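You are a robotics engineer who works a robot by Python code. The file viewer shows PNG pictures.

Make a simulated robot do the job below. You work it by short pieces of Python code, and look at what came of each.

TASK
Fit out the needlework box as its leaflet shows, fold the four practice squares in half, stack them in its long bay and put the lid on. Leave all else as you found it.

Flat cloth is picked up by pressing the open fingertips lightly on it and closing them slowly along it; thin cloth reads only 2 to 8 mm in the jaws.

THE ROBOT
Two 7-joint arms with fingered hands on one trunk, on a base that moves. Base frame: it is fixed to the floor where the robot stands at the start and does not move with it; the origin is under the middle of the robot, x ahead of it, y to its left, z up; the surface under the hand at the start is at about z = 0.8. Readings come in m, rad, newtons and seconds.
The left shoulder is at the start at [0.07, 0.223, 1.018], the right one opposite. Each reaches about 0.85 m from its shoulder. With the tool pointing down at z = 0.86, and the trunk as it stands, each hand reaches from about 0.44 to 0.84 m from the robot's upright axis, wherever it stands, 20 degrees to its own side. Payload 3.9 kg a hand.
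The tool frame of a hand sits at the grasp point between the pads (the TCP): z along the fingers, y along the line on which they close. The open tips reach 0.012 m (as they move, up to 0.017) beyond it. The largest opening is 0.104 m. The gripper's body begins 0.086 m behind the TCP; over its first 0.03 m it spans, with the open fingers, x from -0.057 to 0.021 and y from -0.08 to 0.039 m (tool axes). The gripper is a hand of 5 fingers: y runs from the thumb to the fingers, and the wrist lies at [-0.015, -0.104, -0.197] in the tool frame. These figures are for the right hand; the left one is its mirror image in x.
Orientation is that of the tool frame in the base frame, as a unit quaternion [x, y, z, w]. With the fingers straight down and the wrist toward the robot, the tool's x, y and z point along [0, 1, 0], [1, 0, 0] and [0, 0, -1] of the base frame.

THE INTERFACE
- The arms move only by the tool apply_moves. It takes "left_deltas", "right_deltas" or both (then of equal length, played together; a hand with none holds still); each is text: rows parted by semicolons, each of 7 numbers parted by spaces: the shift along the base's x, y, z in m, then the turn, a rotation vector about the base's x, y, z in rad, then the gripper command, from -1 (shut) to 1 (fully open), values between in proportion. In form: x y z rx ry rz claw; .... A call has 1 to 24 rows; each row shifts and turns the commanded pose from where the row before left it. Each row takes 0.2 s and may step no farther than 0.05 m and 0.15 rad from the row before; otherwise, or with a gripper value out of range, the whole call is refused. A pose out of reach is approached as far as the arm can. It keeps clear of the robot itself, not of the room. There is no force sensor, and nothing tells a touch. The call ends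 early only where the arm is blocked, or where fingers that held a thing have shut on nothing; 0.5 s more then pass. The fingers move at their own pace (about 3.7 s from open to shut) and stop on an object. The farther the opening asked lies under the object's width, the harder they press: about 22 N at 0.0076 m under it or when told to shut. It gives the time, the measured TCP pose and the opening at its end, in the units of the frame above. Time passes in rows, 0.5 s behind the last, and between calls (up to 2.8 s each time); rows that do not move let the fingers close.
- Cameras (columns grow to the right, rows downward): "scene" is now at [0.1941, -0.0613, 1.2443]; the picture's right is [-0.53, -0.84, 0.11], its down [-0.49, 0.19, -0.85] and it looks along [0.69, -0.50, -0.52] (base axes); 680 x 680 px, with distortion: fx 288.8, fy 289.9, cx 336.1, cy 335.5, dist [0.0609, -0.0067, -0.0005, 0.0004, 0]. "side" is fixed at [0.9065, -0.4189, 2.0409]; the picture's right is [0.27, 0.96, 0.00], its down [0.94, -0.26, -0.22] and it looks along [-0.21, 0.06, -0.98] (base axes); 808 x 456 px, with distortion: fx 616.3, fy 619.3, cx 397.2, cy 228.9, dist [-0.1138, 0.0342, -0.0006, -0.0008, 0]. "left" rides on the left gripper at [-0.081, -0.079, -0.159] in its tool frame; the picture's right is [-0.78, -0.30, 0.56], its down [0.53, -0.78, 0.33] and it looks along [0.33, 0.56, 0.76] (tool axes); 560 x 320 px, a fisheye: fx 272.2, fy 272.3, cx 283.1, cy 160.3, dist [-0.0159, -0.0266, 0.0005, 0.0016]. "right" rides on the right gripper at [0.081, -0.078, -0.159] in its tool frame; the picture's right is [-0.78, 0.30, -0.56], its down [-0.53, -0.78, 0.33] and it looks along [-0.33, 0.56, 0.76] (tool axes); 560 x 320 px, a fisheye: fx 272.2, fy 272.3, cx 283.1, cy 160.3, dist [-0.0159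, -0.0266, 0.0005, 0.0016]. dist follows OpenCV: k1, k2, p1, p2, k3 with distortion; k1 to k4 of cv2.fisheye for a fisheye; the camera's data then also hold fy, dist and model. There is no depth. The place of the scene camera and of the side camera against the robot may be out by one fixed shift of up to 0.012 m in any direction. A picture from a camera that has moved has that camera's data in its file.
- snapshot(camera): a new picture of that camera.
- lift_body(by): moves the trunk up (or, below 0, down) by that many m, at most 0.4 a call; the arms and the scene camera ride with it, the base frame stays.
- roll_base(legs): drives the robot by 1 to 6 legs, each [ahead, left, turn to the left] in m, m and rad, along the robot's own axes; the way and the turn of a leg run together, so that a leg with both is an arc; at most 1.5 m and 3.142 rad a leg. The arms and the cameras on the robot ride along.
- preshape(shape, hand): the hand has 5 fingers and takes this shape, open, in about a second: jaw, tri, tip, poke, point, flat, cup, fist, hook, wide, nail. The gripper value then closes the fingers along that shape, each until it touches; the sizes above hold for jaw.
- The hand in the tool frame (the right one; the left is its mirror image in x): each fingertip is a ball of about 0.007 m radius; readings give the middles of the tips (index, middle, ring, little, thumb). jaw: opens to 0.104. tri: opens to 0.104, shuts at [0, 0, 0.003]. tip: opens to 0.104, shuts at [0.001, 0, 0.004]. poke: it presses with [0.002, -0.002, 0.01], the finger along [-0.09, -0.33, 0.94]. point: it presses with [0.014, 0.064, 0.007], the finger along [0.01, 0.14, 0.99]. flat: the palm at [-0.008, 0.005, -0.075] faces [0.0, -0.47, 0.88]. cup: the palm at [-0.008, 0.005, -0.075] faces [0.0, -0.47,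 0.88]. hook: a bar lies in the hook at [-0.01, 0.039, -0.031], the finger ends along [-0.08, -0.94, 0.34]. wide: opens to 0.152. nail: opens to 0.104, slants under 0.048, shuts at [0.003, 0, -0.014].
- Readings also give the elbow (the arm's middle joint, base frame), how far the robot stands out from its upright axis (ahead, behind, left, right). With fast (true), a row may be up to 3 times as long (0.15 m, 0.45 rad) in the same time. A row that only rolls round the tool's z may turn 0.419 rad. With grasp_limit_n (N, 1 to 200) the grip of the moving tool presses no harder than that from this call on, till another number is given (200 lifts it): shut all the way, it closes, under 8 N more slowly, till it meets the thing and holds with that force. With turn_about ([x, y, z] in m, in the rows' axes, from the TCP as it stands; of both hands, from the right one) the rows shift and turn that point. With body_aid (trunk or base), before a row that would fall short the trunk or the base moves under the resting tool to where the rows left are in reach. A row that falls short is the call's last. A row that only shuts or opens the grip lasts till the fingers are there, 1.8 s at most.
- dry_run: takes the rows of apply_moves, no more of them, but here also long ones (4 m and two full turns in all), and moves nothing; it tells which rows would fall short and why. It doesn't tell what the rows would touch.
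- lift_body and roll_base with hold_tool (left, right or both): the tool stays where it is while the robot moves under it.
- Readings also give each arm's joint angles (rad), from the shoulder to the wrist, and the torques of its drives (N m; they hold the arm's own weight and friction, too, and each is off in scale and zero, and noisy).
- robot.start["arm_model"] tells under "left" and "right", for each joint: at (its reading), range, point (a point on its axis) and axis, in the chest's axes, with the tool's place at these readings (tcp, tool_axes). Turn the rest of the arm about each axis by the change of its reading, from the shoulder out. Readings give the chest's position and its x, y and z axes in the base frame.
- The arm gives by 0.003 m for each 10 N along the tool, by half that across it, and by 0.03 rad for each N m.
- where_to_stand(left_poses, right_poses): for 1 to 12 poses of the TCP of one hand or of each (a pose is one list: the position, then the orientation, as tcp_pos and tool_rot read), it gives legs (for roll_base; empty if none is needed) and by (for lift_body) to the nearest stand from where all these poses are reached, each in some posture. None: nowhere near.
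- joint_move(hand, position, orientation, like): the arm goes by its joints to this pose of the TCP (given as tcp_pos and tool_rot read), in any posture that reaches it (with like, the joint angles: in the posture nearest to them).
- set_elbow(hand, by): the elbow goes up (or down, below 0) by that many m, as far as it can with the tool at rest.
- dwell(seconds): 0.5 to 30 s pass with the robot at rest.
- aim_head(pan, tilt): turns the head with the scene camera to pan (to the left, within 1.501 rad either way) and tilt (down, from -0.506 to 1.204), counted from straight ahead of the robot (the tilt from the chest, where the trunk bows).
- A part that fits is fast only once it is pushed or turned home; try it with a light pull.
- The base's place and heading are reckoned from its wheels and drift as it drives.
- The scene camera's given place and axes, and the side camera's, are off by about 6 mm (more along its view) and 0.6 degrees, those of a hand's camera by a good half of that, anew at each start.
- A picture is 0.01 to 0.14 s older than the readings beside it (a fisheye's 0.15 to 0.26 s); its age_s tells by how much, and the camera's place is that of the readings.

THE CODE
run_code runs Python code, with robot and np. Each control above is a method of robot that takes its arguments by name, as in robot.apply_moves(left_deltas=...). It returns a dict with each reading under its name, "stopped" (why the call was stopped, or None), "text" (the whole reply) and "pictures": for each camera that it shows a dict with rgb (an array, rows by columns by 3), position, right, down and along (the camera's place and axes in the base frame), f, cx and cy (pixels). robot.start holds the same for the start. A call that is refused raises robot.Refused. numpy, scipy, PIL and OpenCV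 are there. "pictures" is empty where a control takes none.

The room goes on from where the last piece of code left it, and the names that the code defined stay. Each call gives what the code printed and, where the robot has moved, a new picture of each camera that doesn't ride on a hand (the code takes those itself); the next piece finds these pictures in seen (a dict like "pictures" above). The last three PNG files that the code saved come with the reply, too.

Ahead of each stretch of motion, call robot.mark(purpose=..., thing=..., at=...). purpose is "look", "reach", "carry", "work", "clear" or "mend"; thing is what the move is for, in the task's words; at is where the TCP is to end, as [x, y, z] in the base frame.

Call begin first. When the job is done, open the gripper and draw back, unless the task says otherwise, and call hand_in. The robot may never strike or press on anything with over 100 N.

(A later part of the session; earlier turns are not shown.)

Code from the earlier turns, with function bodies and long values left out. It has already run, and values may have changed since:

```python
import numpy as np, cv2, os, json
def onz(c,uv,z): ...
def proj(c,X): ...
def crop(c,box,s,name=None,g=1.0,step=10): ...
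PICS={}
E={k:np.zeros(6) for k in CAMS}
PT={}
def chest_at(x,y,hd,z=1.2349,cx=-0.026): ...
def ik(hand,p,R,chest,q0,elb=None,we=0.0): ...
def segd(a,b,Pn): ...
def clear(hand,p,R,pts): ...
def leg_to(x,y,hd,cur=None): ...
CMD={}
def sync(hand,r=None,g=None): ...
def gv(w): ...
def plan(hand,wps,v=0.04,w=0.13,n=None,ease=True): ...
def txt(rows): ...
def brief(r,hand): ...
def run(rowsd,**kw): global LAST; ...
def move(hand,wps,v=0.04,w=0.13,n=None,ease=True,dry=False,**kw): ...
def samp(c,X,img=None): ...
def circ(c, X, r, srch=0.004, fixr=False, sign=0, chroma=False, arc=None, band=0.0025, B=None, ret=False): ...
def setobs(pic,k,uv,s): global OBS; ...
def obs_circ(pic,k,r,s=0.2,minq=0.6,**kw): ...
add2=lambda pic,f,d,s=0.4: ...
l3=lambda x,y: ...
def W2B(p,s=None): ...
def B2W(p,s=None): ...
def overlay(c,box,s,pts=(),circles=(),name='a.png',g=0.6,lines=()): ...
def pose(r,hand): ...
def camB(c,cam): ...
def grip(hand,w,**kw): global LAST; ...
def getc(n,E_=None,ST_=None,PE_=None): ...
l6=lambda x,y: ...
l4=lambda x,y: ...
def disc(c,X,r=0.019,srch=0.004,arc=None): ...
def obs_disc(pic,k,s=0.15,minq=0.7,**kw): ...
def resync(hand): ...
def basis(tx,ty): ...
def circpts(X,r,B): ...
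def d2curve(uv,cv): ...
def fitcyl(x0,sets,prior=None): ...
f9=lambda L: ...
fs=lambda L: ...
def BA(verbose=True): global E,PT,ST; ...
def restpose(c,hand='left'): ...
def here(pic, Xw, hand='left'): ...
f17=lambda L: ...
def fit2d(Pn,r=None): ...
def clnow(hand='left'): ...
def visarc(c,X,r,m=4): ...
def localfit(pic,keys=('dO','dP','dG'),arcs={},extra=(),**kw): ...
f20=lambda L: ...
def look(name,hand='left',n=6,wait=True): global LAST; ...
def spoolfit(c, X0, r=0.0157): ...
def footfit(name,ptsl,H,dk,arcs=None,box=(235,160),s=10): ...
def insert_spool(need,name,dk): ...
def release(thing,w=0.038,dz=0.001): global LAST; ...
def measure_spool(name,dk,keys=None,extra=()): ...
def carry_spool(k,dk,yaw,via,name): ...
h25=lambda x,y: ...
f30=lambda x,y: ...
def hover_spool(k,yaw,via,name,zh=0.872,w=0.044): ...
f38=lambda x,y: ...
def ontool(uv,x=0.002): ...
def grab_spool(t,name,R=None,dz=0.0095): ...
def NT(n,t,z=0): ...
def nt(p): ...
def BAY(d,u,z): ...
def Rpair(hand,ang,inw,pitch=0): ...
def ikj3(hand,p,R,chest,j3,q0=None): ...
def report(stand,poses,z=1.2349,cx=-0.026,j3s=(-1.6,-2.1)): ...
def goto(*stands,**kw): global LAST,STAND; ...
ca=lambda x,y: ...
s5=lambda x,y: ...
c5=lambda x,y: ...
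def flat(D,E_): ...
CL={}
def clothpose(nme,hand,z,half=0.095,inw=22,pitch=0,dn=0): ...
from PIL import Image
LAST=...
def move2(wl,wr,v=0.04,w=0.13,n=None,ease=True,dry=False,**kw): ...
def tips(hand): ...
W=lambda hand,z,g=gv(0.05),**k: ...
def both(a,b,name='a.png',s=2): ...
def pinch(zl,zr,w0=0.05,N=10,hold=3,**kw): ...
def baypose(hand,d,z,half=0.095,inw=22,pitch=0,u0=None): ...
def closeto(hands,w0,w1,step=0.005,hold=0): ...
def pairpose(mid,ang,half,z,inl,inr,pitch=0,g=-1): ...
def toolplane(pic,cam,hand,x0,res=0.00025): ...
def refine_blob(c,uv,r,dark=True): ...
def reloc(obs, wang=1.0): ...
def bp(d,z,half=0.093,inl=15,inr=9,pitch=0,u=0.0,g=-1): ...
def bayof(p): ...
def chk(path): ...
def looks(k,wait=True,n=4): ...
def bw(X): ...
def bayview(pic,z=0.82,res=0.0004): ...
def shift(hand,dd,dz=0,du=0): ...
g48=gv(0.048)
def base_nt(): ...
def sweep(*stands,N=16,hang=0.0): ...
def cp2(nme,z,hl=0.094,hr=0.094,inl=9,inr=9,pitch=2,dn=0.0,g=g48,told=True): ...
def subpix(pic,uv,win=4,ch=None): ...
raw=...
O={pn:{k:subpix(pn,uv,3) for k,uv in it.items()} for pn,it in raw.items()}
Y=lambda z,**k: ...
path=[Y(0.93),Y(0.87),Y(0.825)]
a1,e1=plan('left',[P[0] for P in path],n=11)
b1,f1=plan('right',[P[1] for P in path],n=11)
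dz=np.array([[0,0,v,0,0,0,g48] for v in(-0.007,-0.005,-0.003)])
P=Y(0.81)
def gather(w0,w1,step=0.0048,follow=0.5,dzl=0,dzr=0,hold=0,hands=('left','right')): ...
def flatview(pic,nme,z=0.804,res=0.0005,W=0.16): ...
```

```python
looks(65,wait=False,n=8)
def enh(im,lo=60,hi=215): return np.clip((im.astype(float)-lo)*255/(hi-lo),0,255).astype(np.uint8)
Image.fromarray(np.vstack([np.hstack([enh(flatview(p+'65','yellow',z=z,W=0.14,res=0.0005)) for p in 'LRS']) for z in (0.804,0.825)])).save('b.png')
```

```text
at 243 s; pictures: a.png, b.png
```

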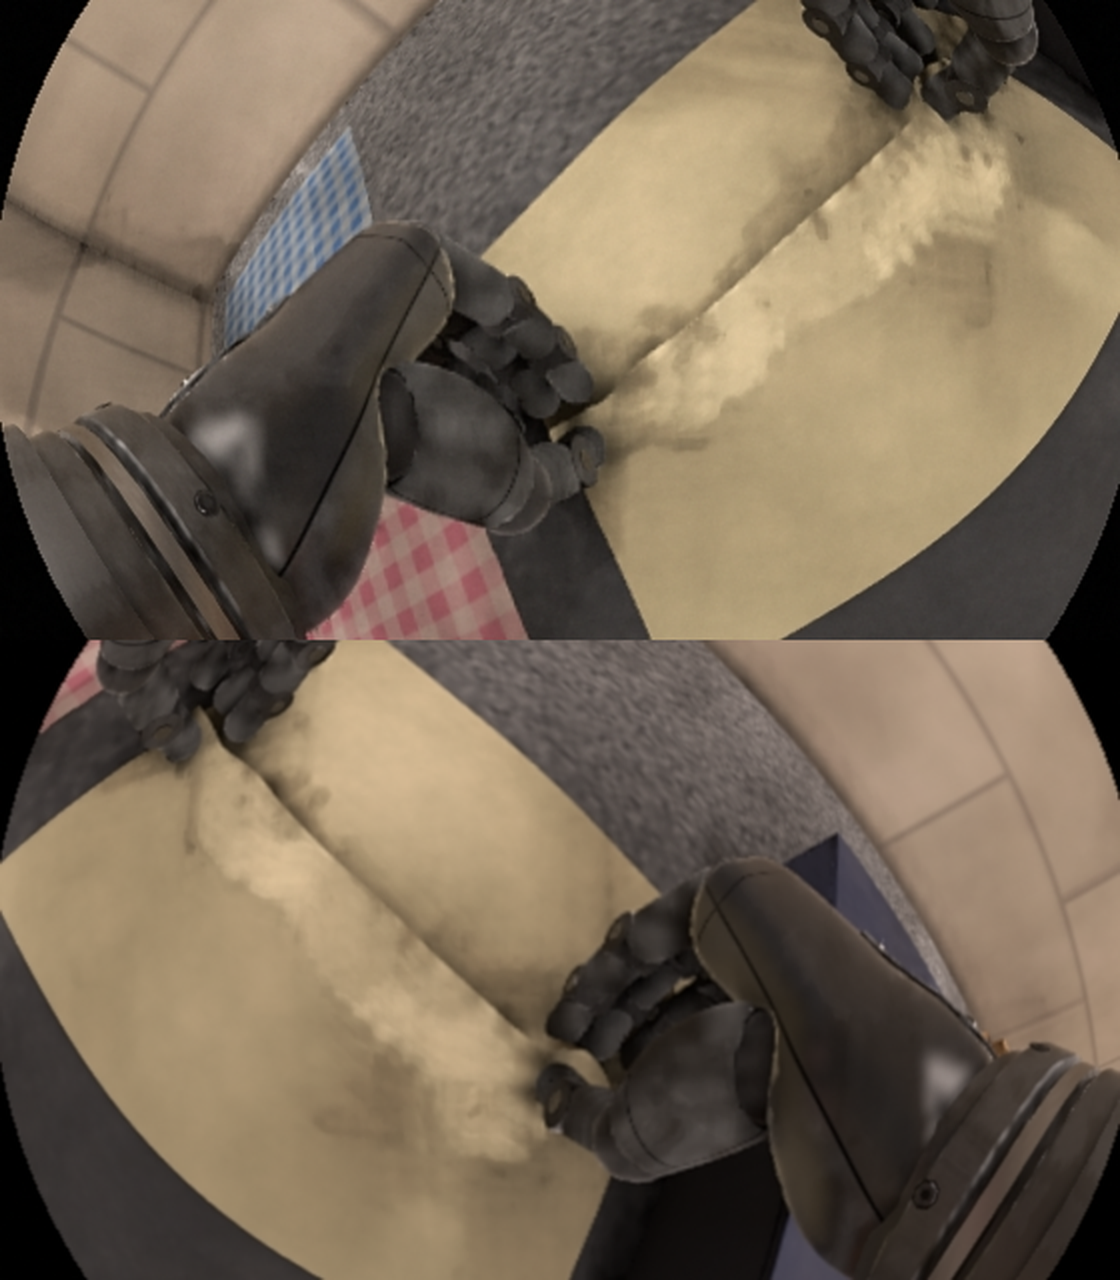

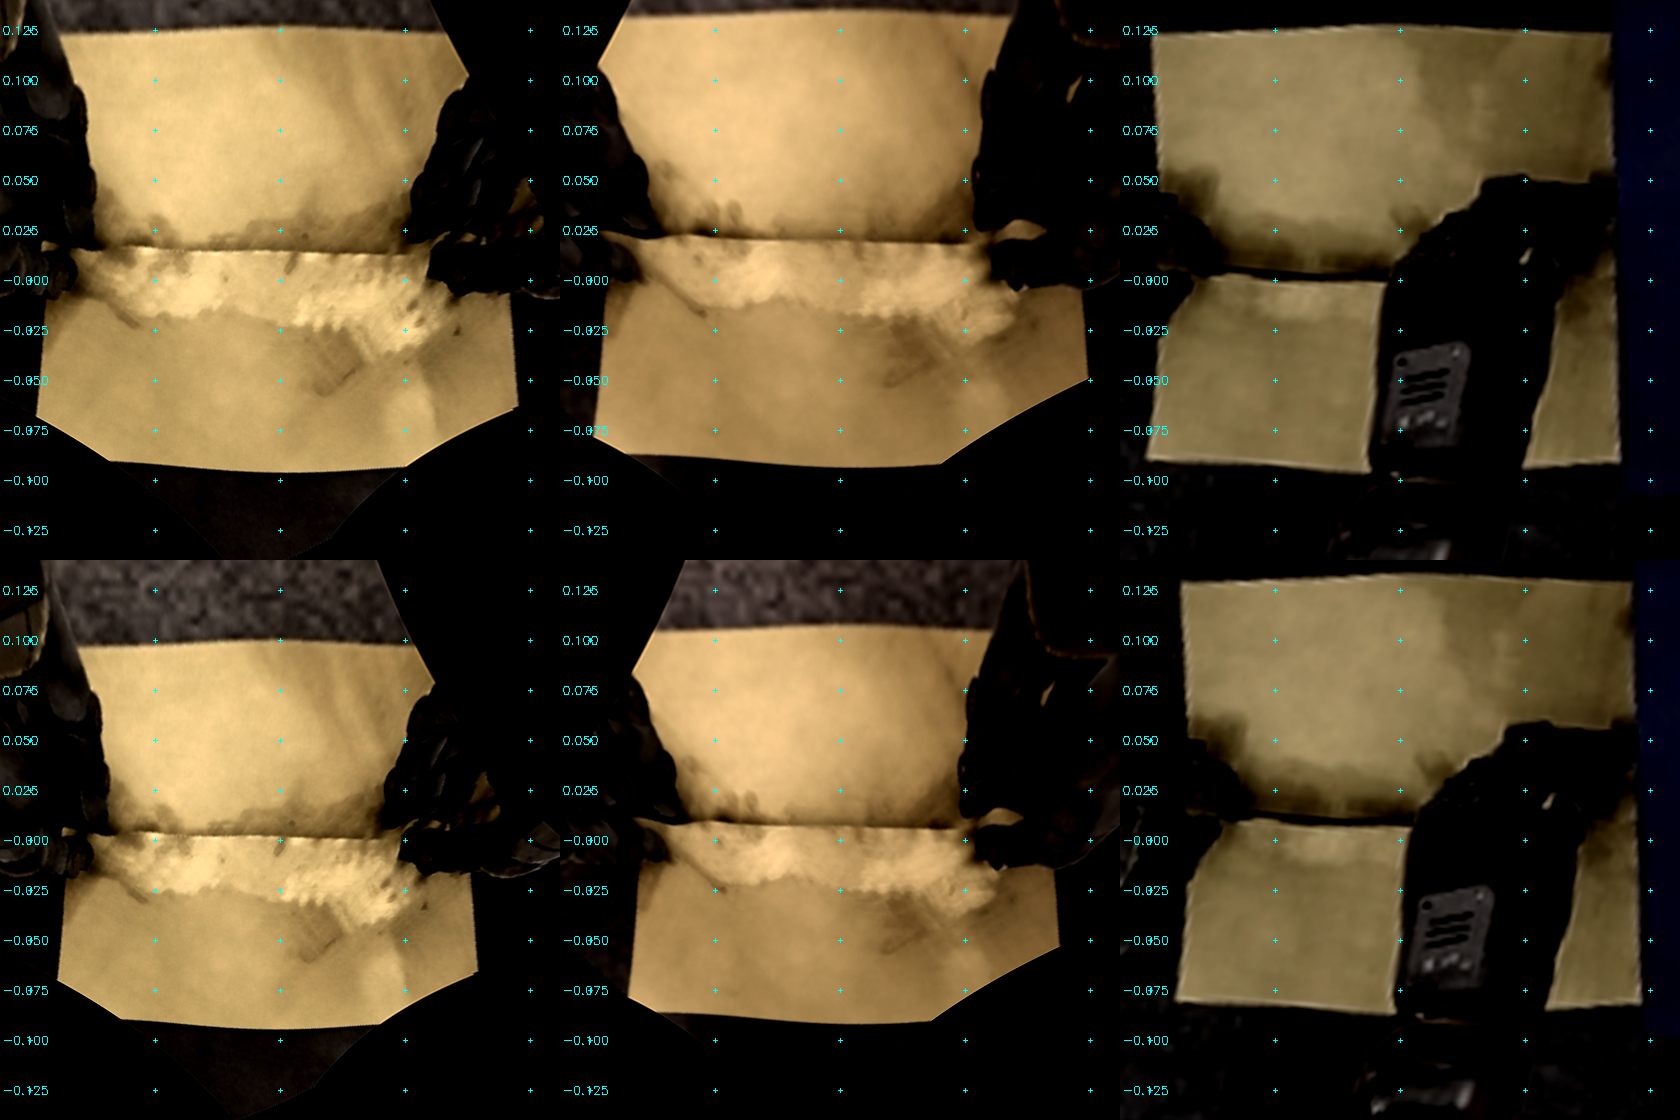

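```python
robot.mark(purpose='mend',thing='yellow practice square',at=[float(x) for x in cp2('yellow',0.81,0.105,0.079,dn=0.0105)[0][0]])
g32=gv(0.032); rows={}
for hand in('left','right'):
    y=CMD[hand][1][:,1].copy(); y[2]=0; y/=np.linalg.norm(y); r=np.zeros((9,7)); r[:,6]=g32
    r[:5,:3]=-y*0.022/5; r[:5,2]=0.0002; r[7,2]=0.004; r[8,2]=0.004; rows[hand]=r; CMD[hand]=[CMD[hand][0]+r[:,:3].sum(0),CMD[hand][1],g32]
ok=run(rows); brief(LAST,'left'); brief(LAST,'right'); print(tips('left')[[0,1,4]],tips('right')[[0,1,4]])
if not ok: sync('left'); sync('right')
looks(66,wait=False,n=4)
Image.fromarray(np.hstack([flatview(p+'66','yellow') for p in 'LSC'])).save('b.png')
```

```text
left t246.2 stop None tcp [0.5913 0.4741 0.8181] err mm [-0.3 -0.6 -0.1] rot err deg [ 0.    0.04 -0.11] open 0.032 elb [0.37, 0.757, 1.163] q [ 1.37  0.54 -1.97  1.46  0.65 -0.72  1.33]
right t246.2 stop None tcp [0.5596 0.2859 0.8189] err mm [-0.2 -1.  -0.1] rot err deg [ 0.26  0.02 -0.  ] open 0.0304 elb [0.278, 0.07, 1.162] q [ 1.39  0.35 -2.    1.39  0.68 -0.78  1.43]
[[-0.0057  0.0223  0.0032]
 [ 0.0112  0.0229  0.0042]
 [ 0.     -0.0247  0.0032]] [[ 0.0064  0.0235  0.0041]
 [-0.0109  0.0225  0.0045]
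 [-0.0006 -0.0244  0.0032]]
at 246 s; pictures: scene, side, a.png, b.png
```

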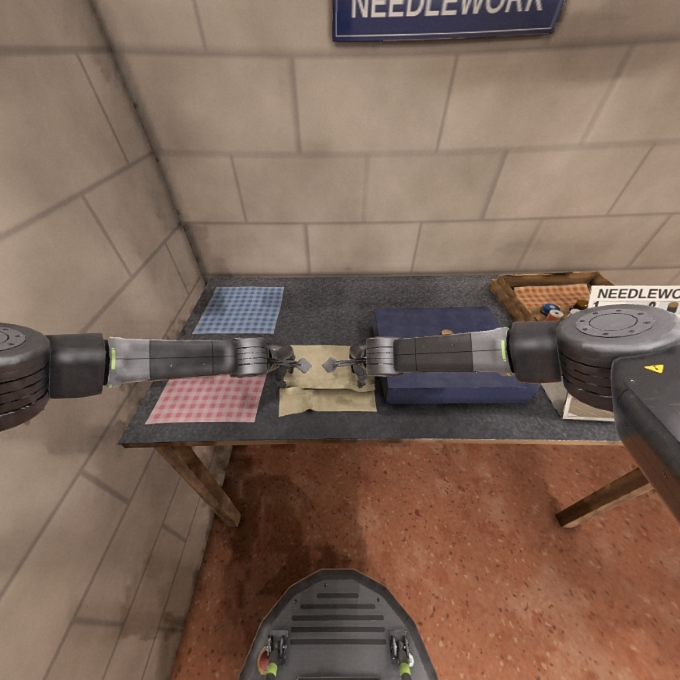

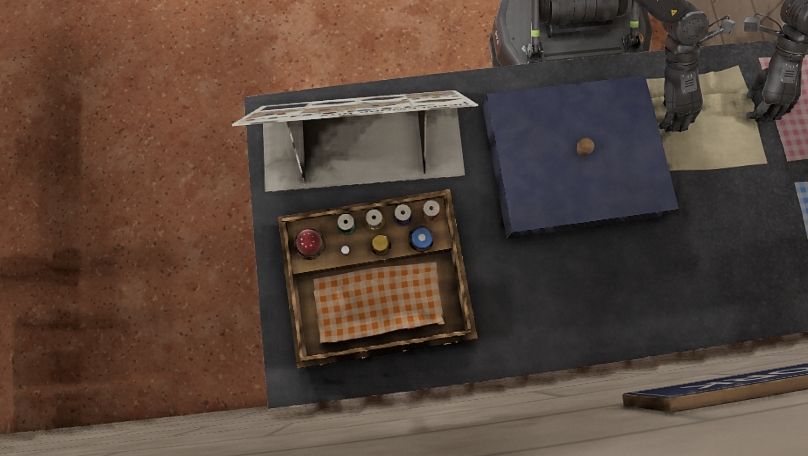

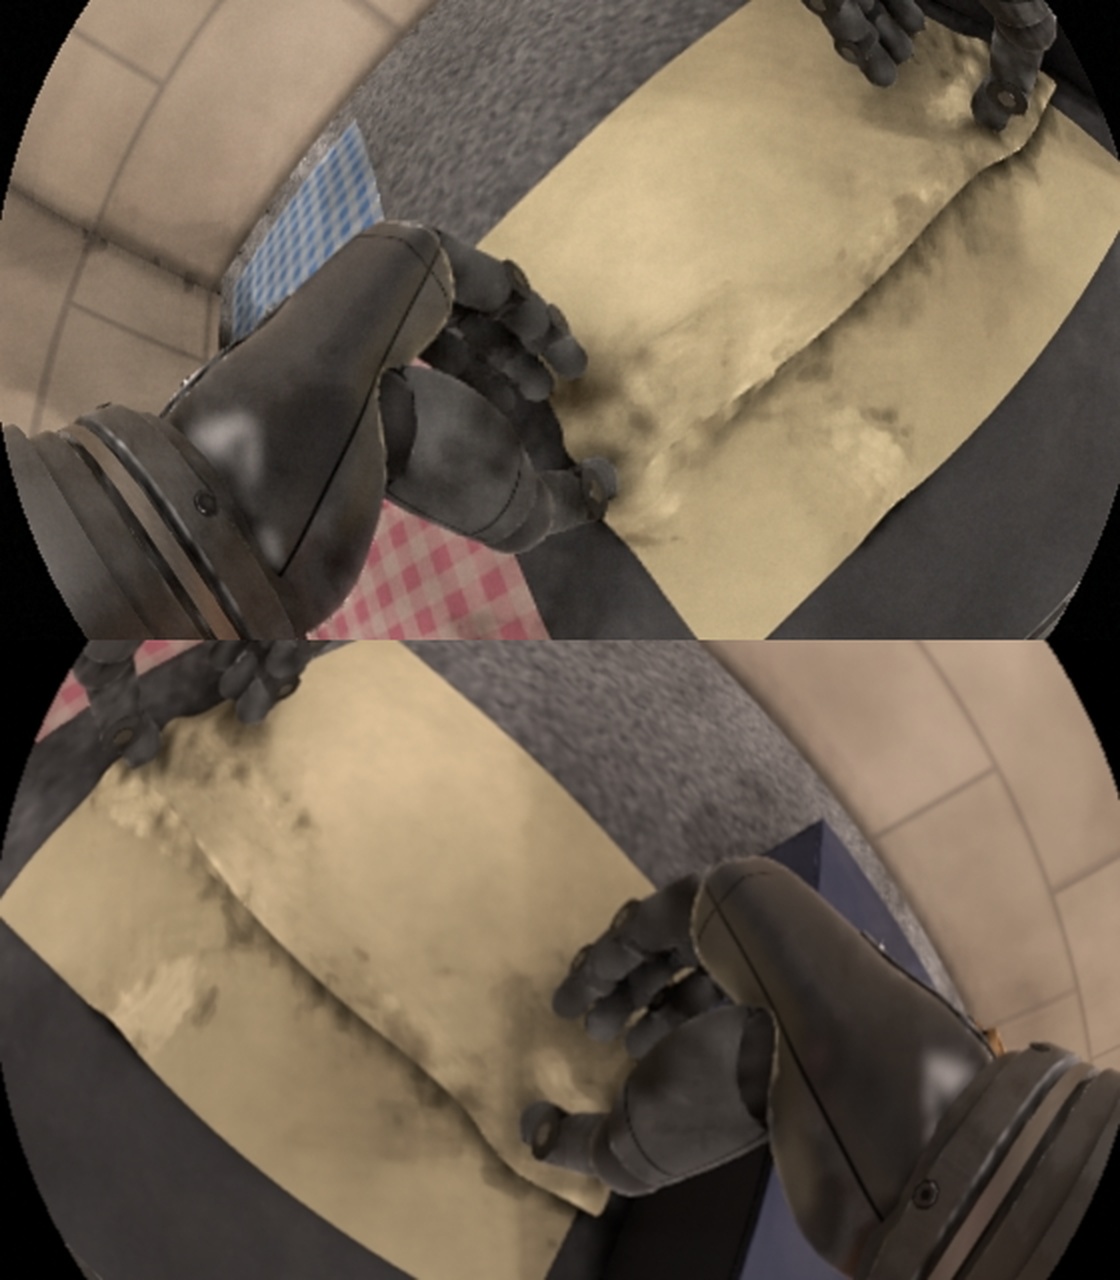

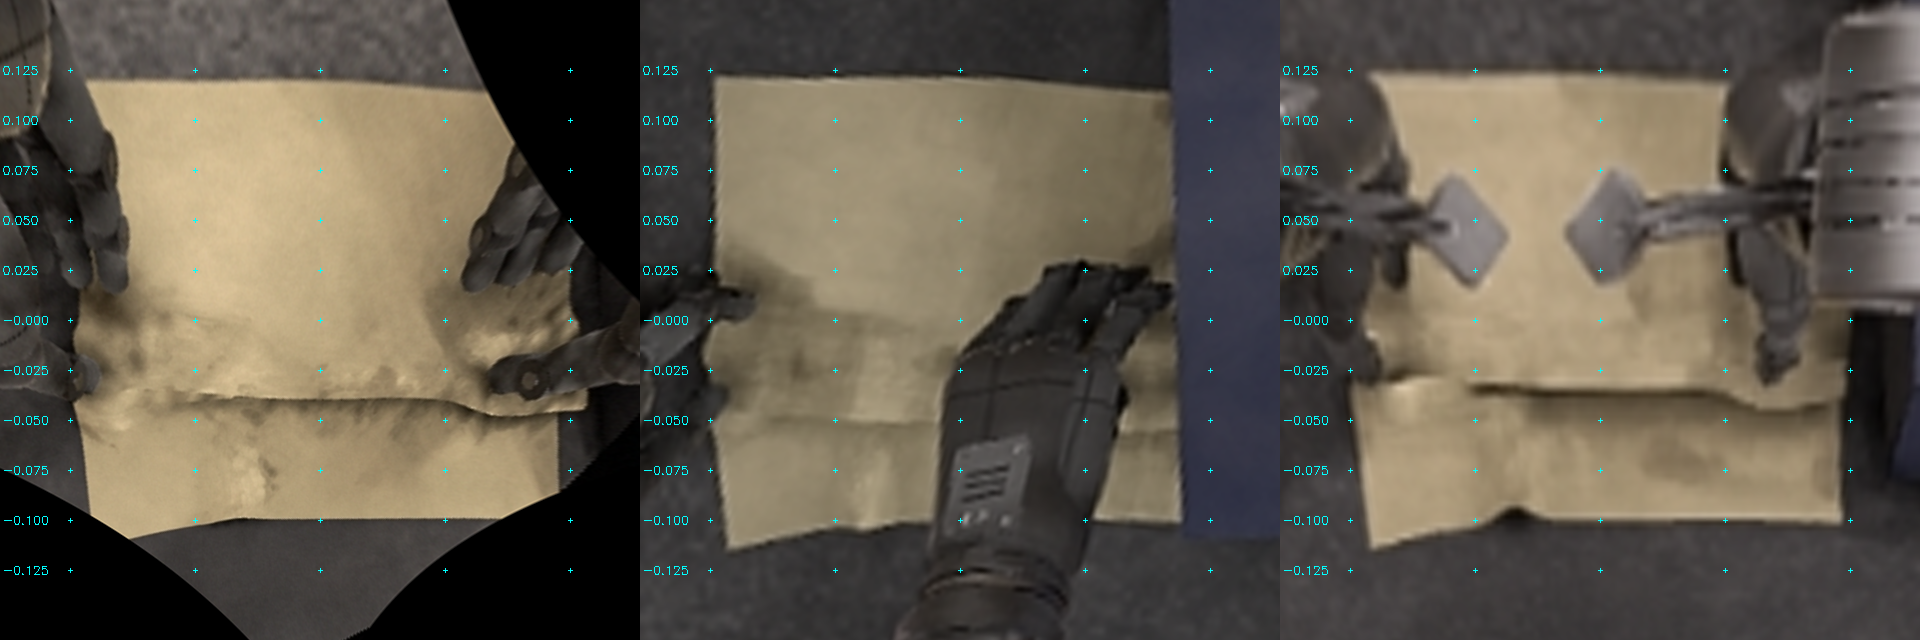

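```python
def Y2(z,g=g32): return cp2('yellow',z,0.103,0.080,inl=10,inr=10,pitch=1.5,dn=0.0075,g=g)[0],cp2('yellow',z,0.103,0.080,inl=10,inr=10,pitch=1.5,dn=0.0025,g=g)[1]
A,B=Y2(0.8175),Y2(0.8098)
move2([A[0],(B[0][0]-[0,0,0.0005],B[0][1],g32)],[A[1],B[1]],n=5)
gather(0.032,0.016,step=0.004,follow=0.15,hold=2)
looks(67,wait=False,n=4)
Image.fromarray(np.hstack([flatview(p+'67','yellow') for p in 'LSC'])).save('b.png')
```

```text
left t247.7 stop None tcp [0.6043 0.4653 0.8119] err mm [-0.5 -1.4  2.6] rot err deg [-0.06  0.14 -0.11] open 0.0328 elb [0.375, 0.74, 1.161] q [ 1.37  0.48 -1.99  1.37  0.7  -0.68  1.31]
right t247.7 stop None tcp [0.5693 0.2862 0.8129] err mm [-0.  -0.9  3.1] rot err deg [0.42 0.18 0.  ] open 0.0308 elb [0.281, 0.078, 1.157] q [ 1.37  0.32 -1.99  1.32  0.7  -0.75  1.39]
left t250.9 stop None tcp [0.6063 0.4644 0.8124] err mm [-0.7 -1.5  3.1] rot err deg [-0.13  0.23 -0.11] open 0.016 elb [0.375, 0.738, 1.161] q [ 1.37  0.48 -1.99  1.36  0.71 -0.67  1.3 ]
    [[-0.0065, 0.0149, 0.0037], [0.0102, 0.015, 0.0044], [0.0, -0.0174, 0.0043]]
right t250.9 stop None tcp [0.5716 0.2863 0.811 ] err mm [-0.1 -0.8  1.2] rot err deg [ 0.42 -0.14  0.  ] open 0.0128 elb [0.281, 0.08, 1.155] q [ 1.36  0.32 -1.99  1.31  0.7  -0.75  1.39]
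    [[0.0066, 0.0117, 0.0029], [-0.0116, 0.013, 0.0032], [0.0, -0.007, 0.0008]]
at 251 s; pictures: scene, side, a.png, b.png
```

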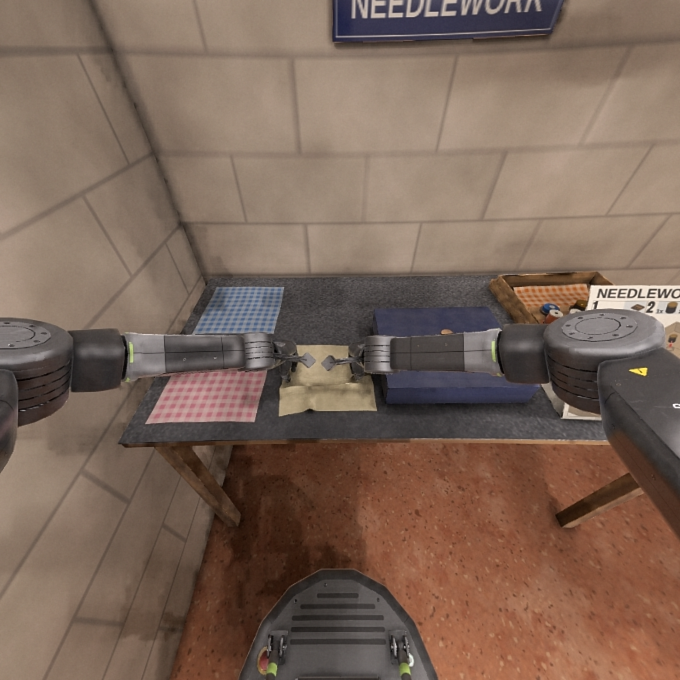

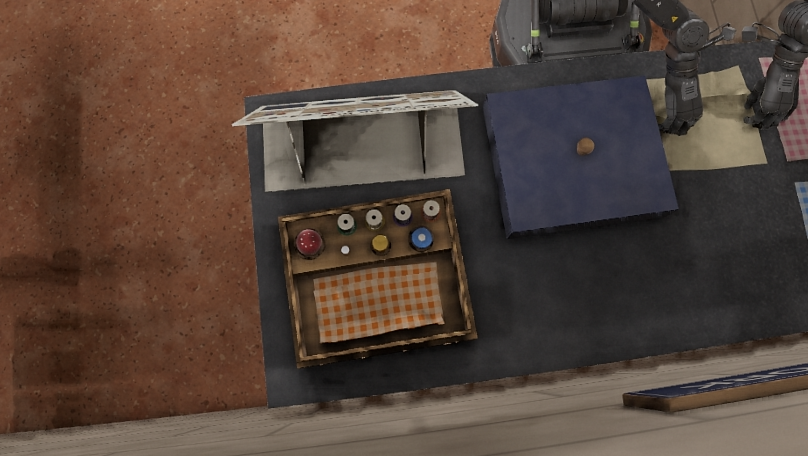

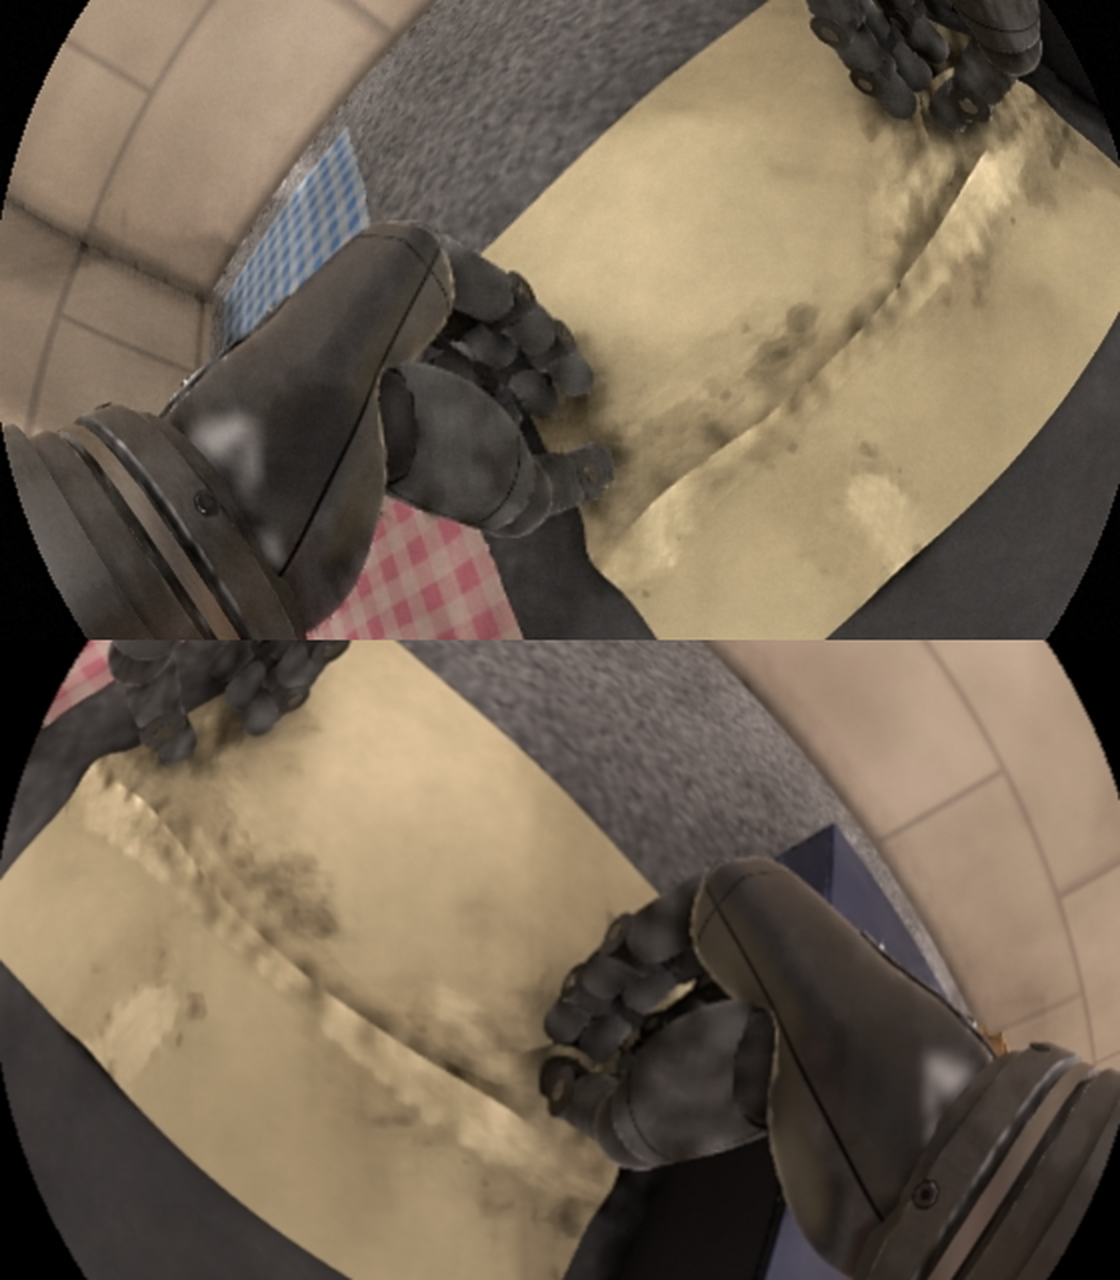

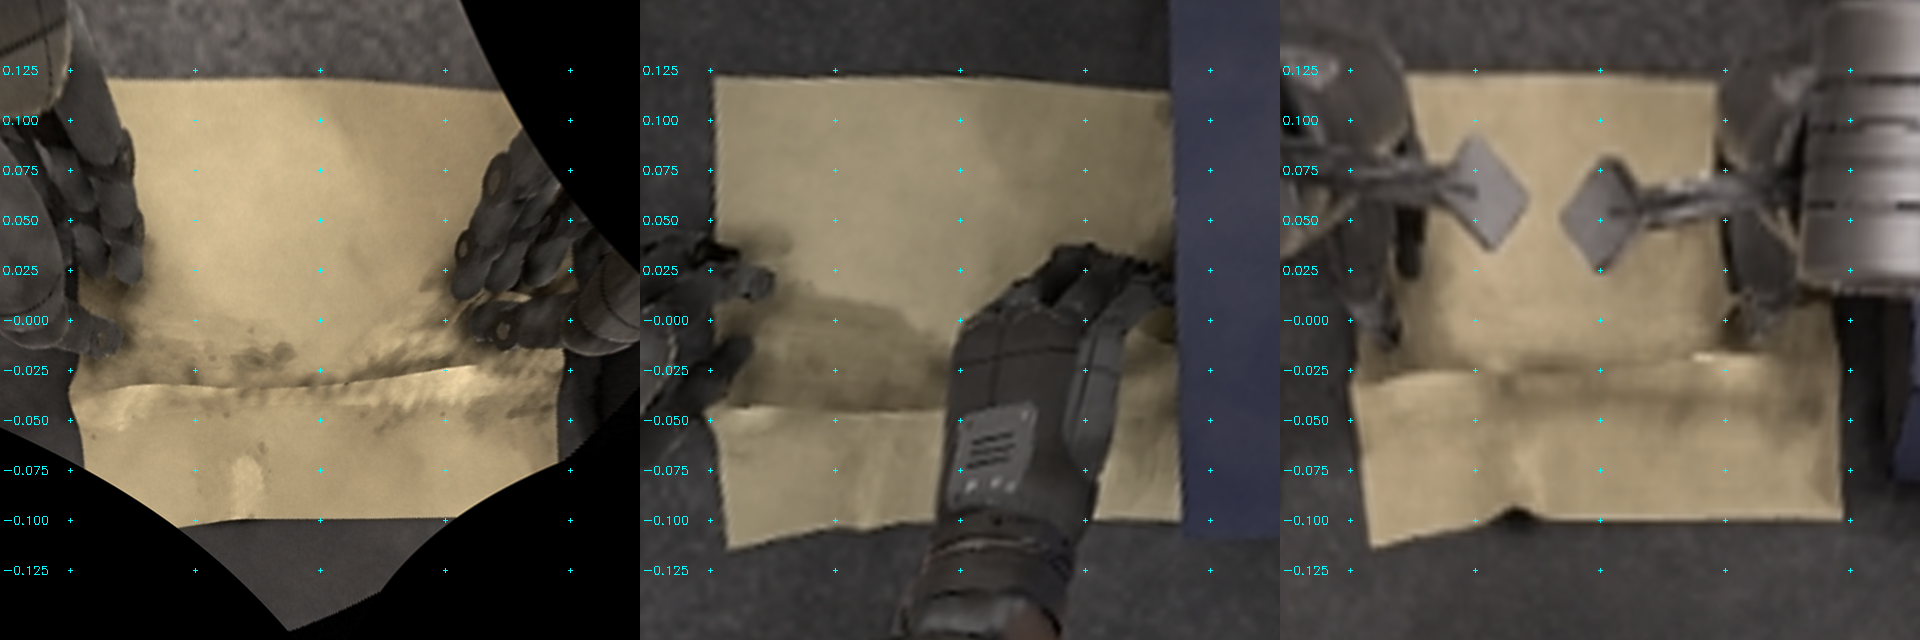

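```python
looks(68,wait=False,n=10)
A=[crop(PICS['L68']['c'],(240,170,350,290),6,g=0.8,step=0),crop(PICS['R68']['c'],(40,0,160,120),6,g=0.8,step=0)]
B=[crop(PICS['R68']['c'],(225,165,335,285),6,g=0.8,step=0),crop(PICS['L68']['c'],(410,0,530,120),6,g=0.8,step=0)]
Image.fromarray(np.vstack([np.hstack(A),np.hstack(B)])).save('a.png')
```

```text
at 251 s; pictures: a.png
```

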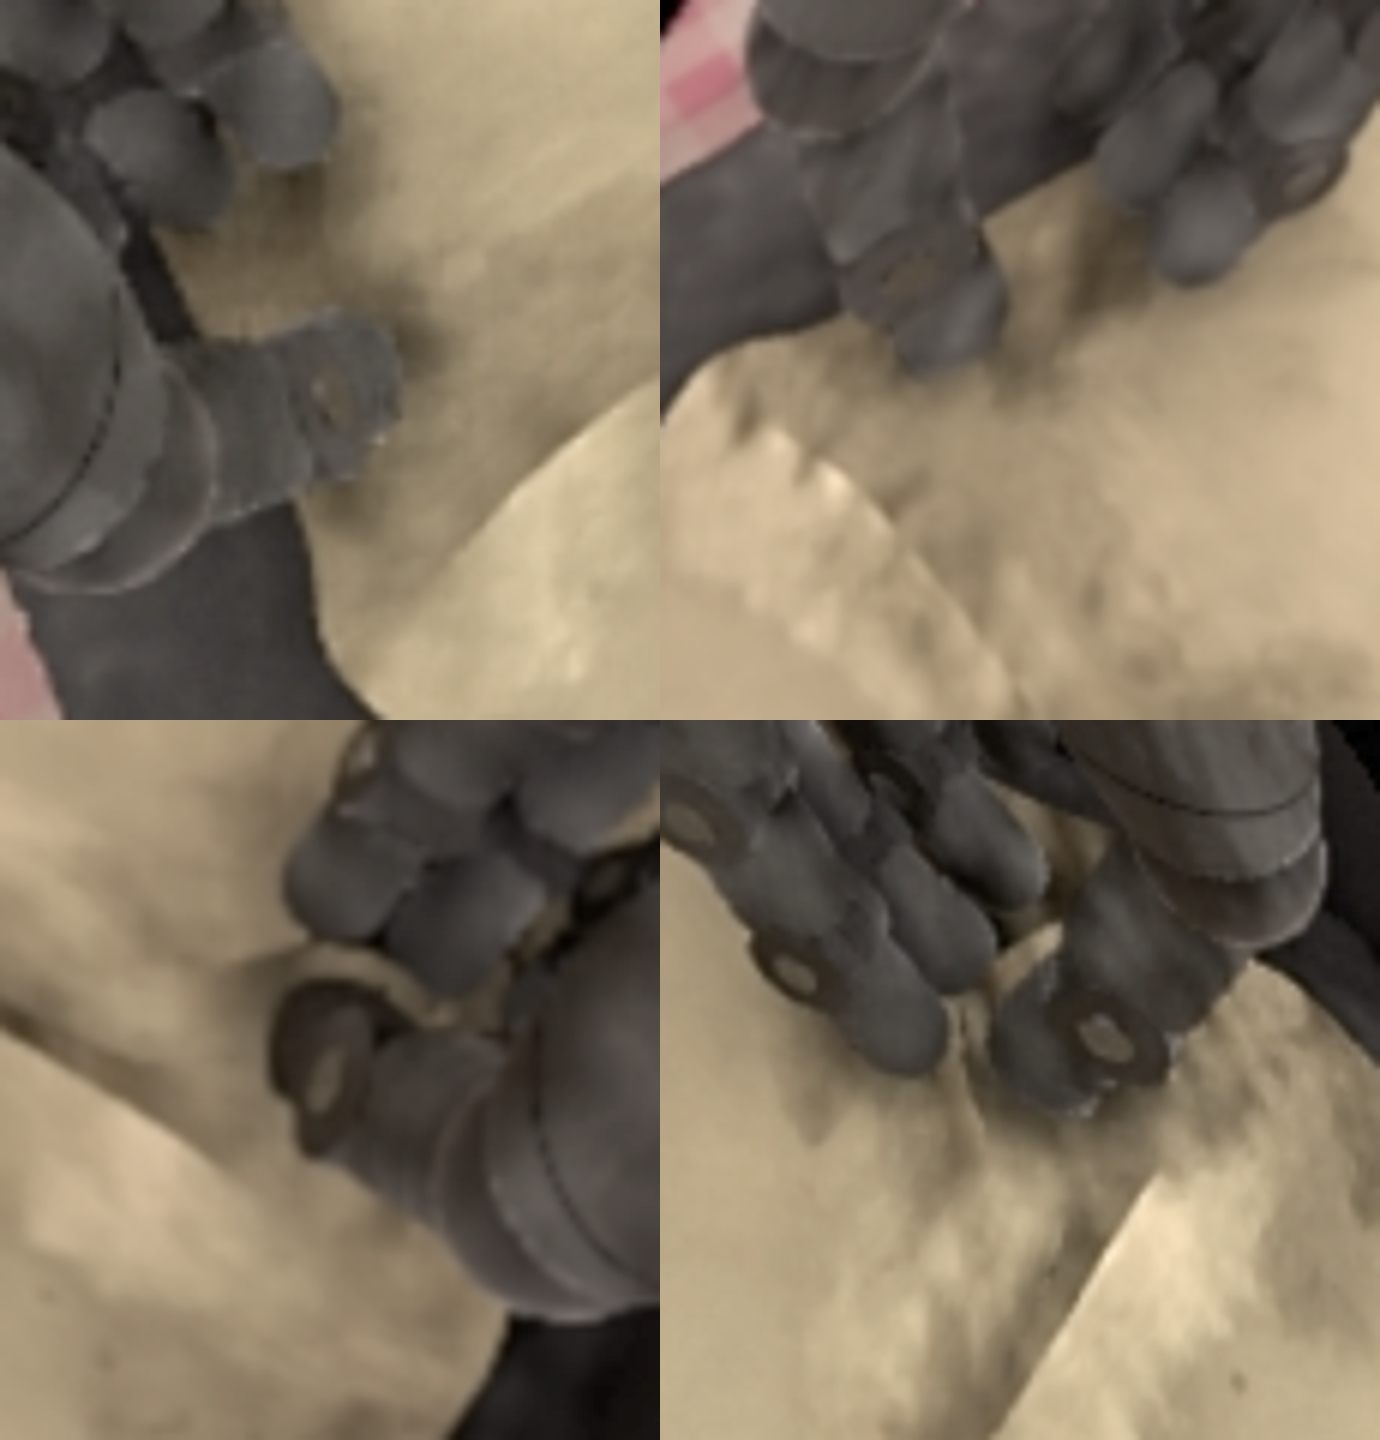

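```python
rows={}
for hand,adv,ws in(('left',0.012,[0.016,0.016,0.016,0.016,0.016,0.016,0.016]),('right',0.005,[0.012,0.008,0.004,0,0,0,0])):
    y=CMD[hand][1][:,1].copy(); y[2]=0; y/=np.linalg.norm(y); r=np.zeros((7,7)); r[:,6]=[gv(w) for w in ws]; r[:4,:3]=y*adv/4; rows[hand]=r; CMD[hand]=[CMD[hand][0]+r[:,:3].sum(0),CMD[hand][1],r[-1,6]]
ok=run(rows); brief(LAST,'left'); brief(LAST,'right'); print(tips('left')[[0,1,4]],tips('right')[[0,1,4]])
if not ok: sync('left'); sync('right')
def pinchzoom(k):
    A=[crop(PICS['L%d'%k]['c'],(240,170,350,290),6,g=0.8,step=0),crop(PICS['R%d'%k]['c'],(40,0,160,120),6,g=0.8,step=0)]
    B=[crop(PICS['R%d'%k]['c'],(225,165,335,285),6,g=0.8,step=0),crop(PICS['L%d'%k]['c'],(410,0,530,120),6,g=0.8,step=0)]
    Image.fromarray(np.vstack([np.hstack(A),np.hstack(B)])).save('c.png')
looks(69,wait=True,n=5); pinchzoom(69); print(tips('left')[[0,1,4]],LAST['left_opening'],LAST['right_opening'])
Image.fromarray(np.hstack([flatview(p+'69','yellow') for p in 'LSC'])).save('b.png')
```

```text
left t252.9 stop None tcp [0.6179 0.4607 0.8113] err mm [-0.4 -1.2  2. ] rot err deg [-0.06  0.14 -0.11] open 0.0168 elb [0.377, 0.729, 1.159] q [ 1.37  0.45 -1.98  1.3   0.75 -0.65  1.25]
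right t252.9 stop None tcp [0.5757 0.2866 0.811 ] err mm [-1.  -0.5  1.2] rot err deg [0.25 0.02 0.08] open 0.0072 elb [0.282, 0.082, 1.155] q [ 1.36  0.31 -1.99  1.28  0.71 -0.74  1.37]
[[-0.0065  0.0149  0.0037]
 [ 0.0102  0.015   0.0044]
 [ 0.0002 -0.0144  0.0015]] [[ 0.0067  0.0098  0.0027]
 [-0.0114  0.01    0.0022]
 [ 0.0015 -0.0047  0.0007]]
[[-0.0065  0.0149  0.0037]
 [ 0.0102  0.015   0.0044]
 [ 0.0002 -0.0141  0.0025]] 0.0156 0.0064
at 253 s; pictures: scene, side, a.png, c.png, b.png
```

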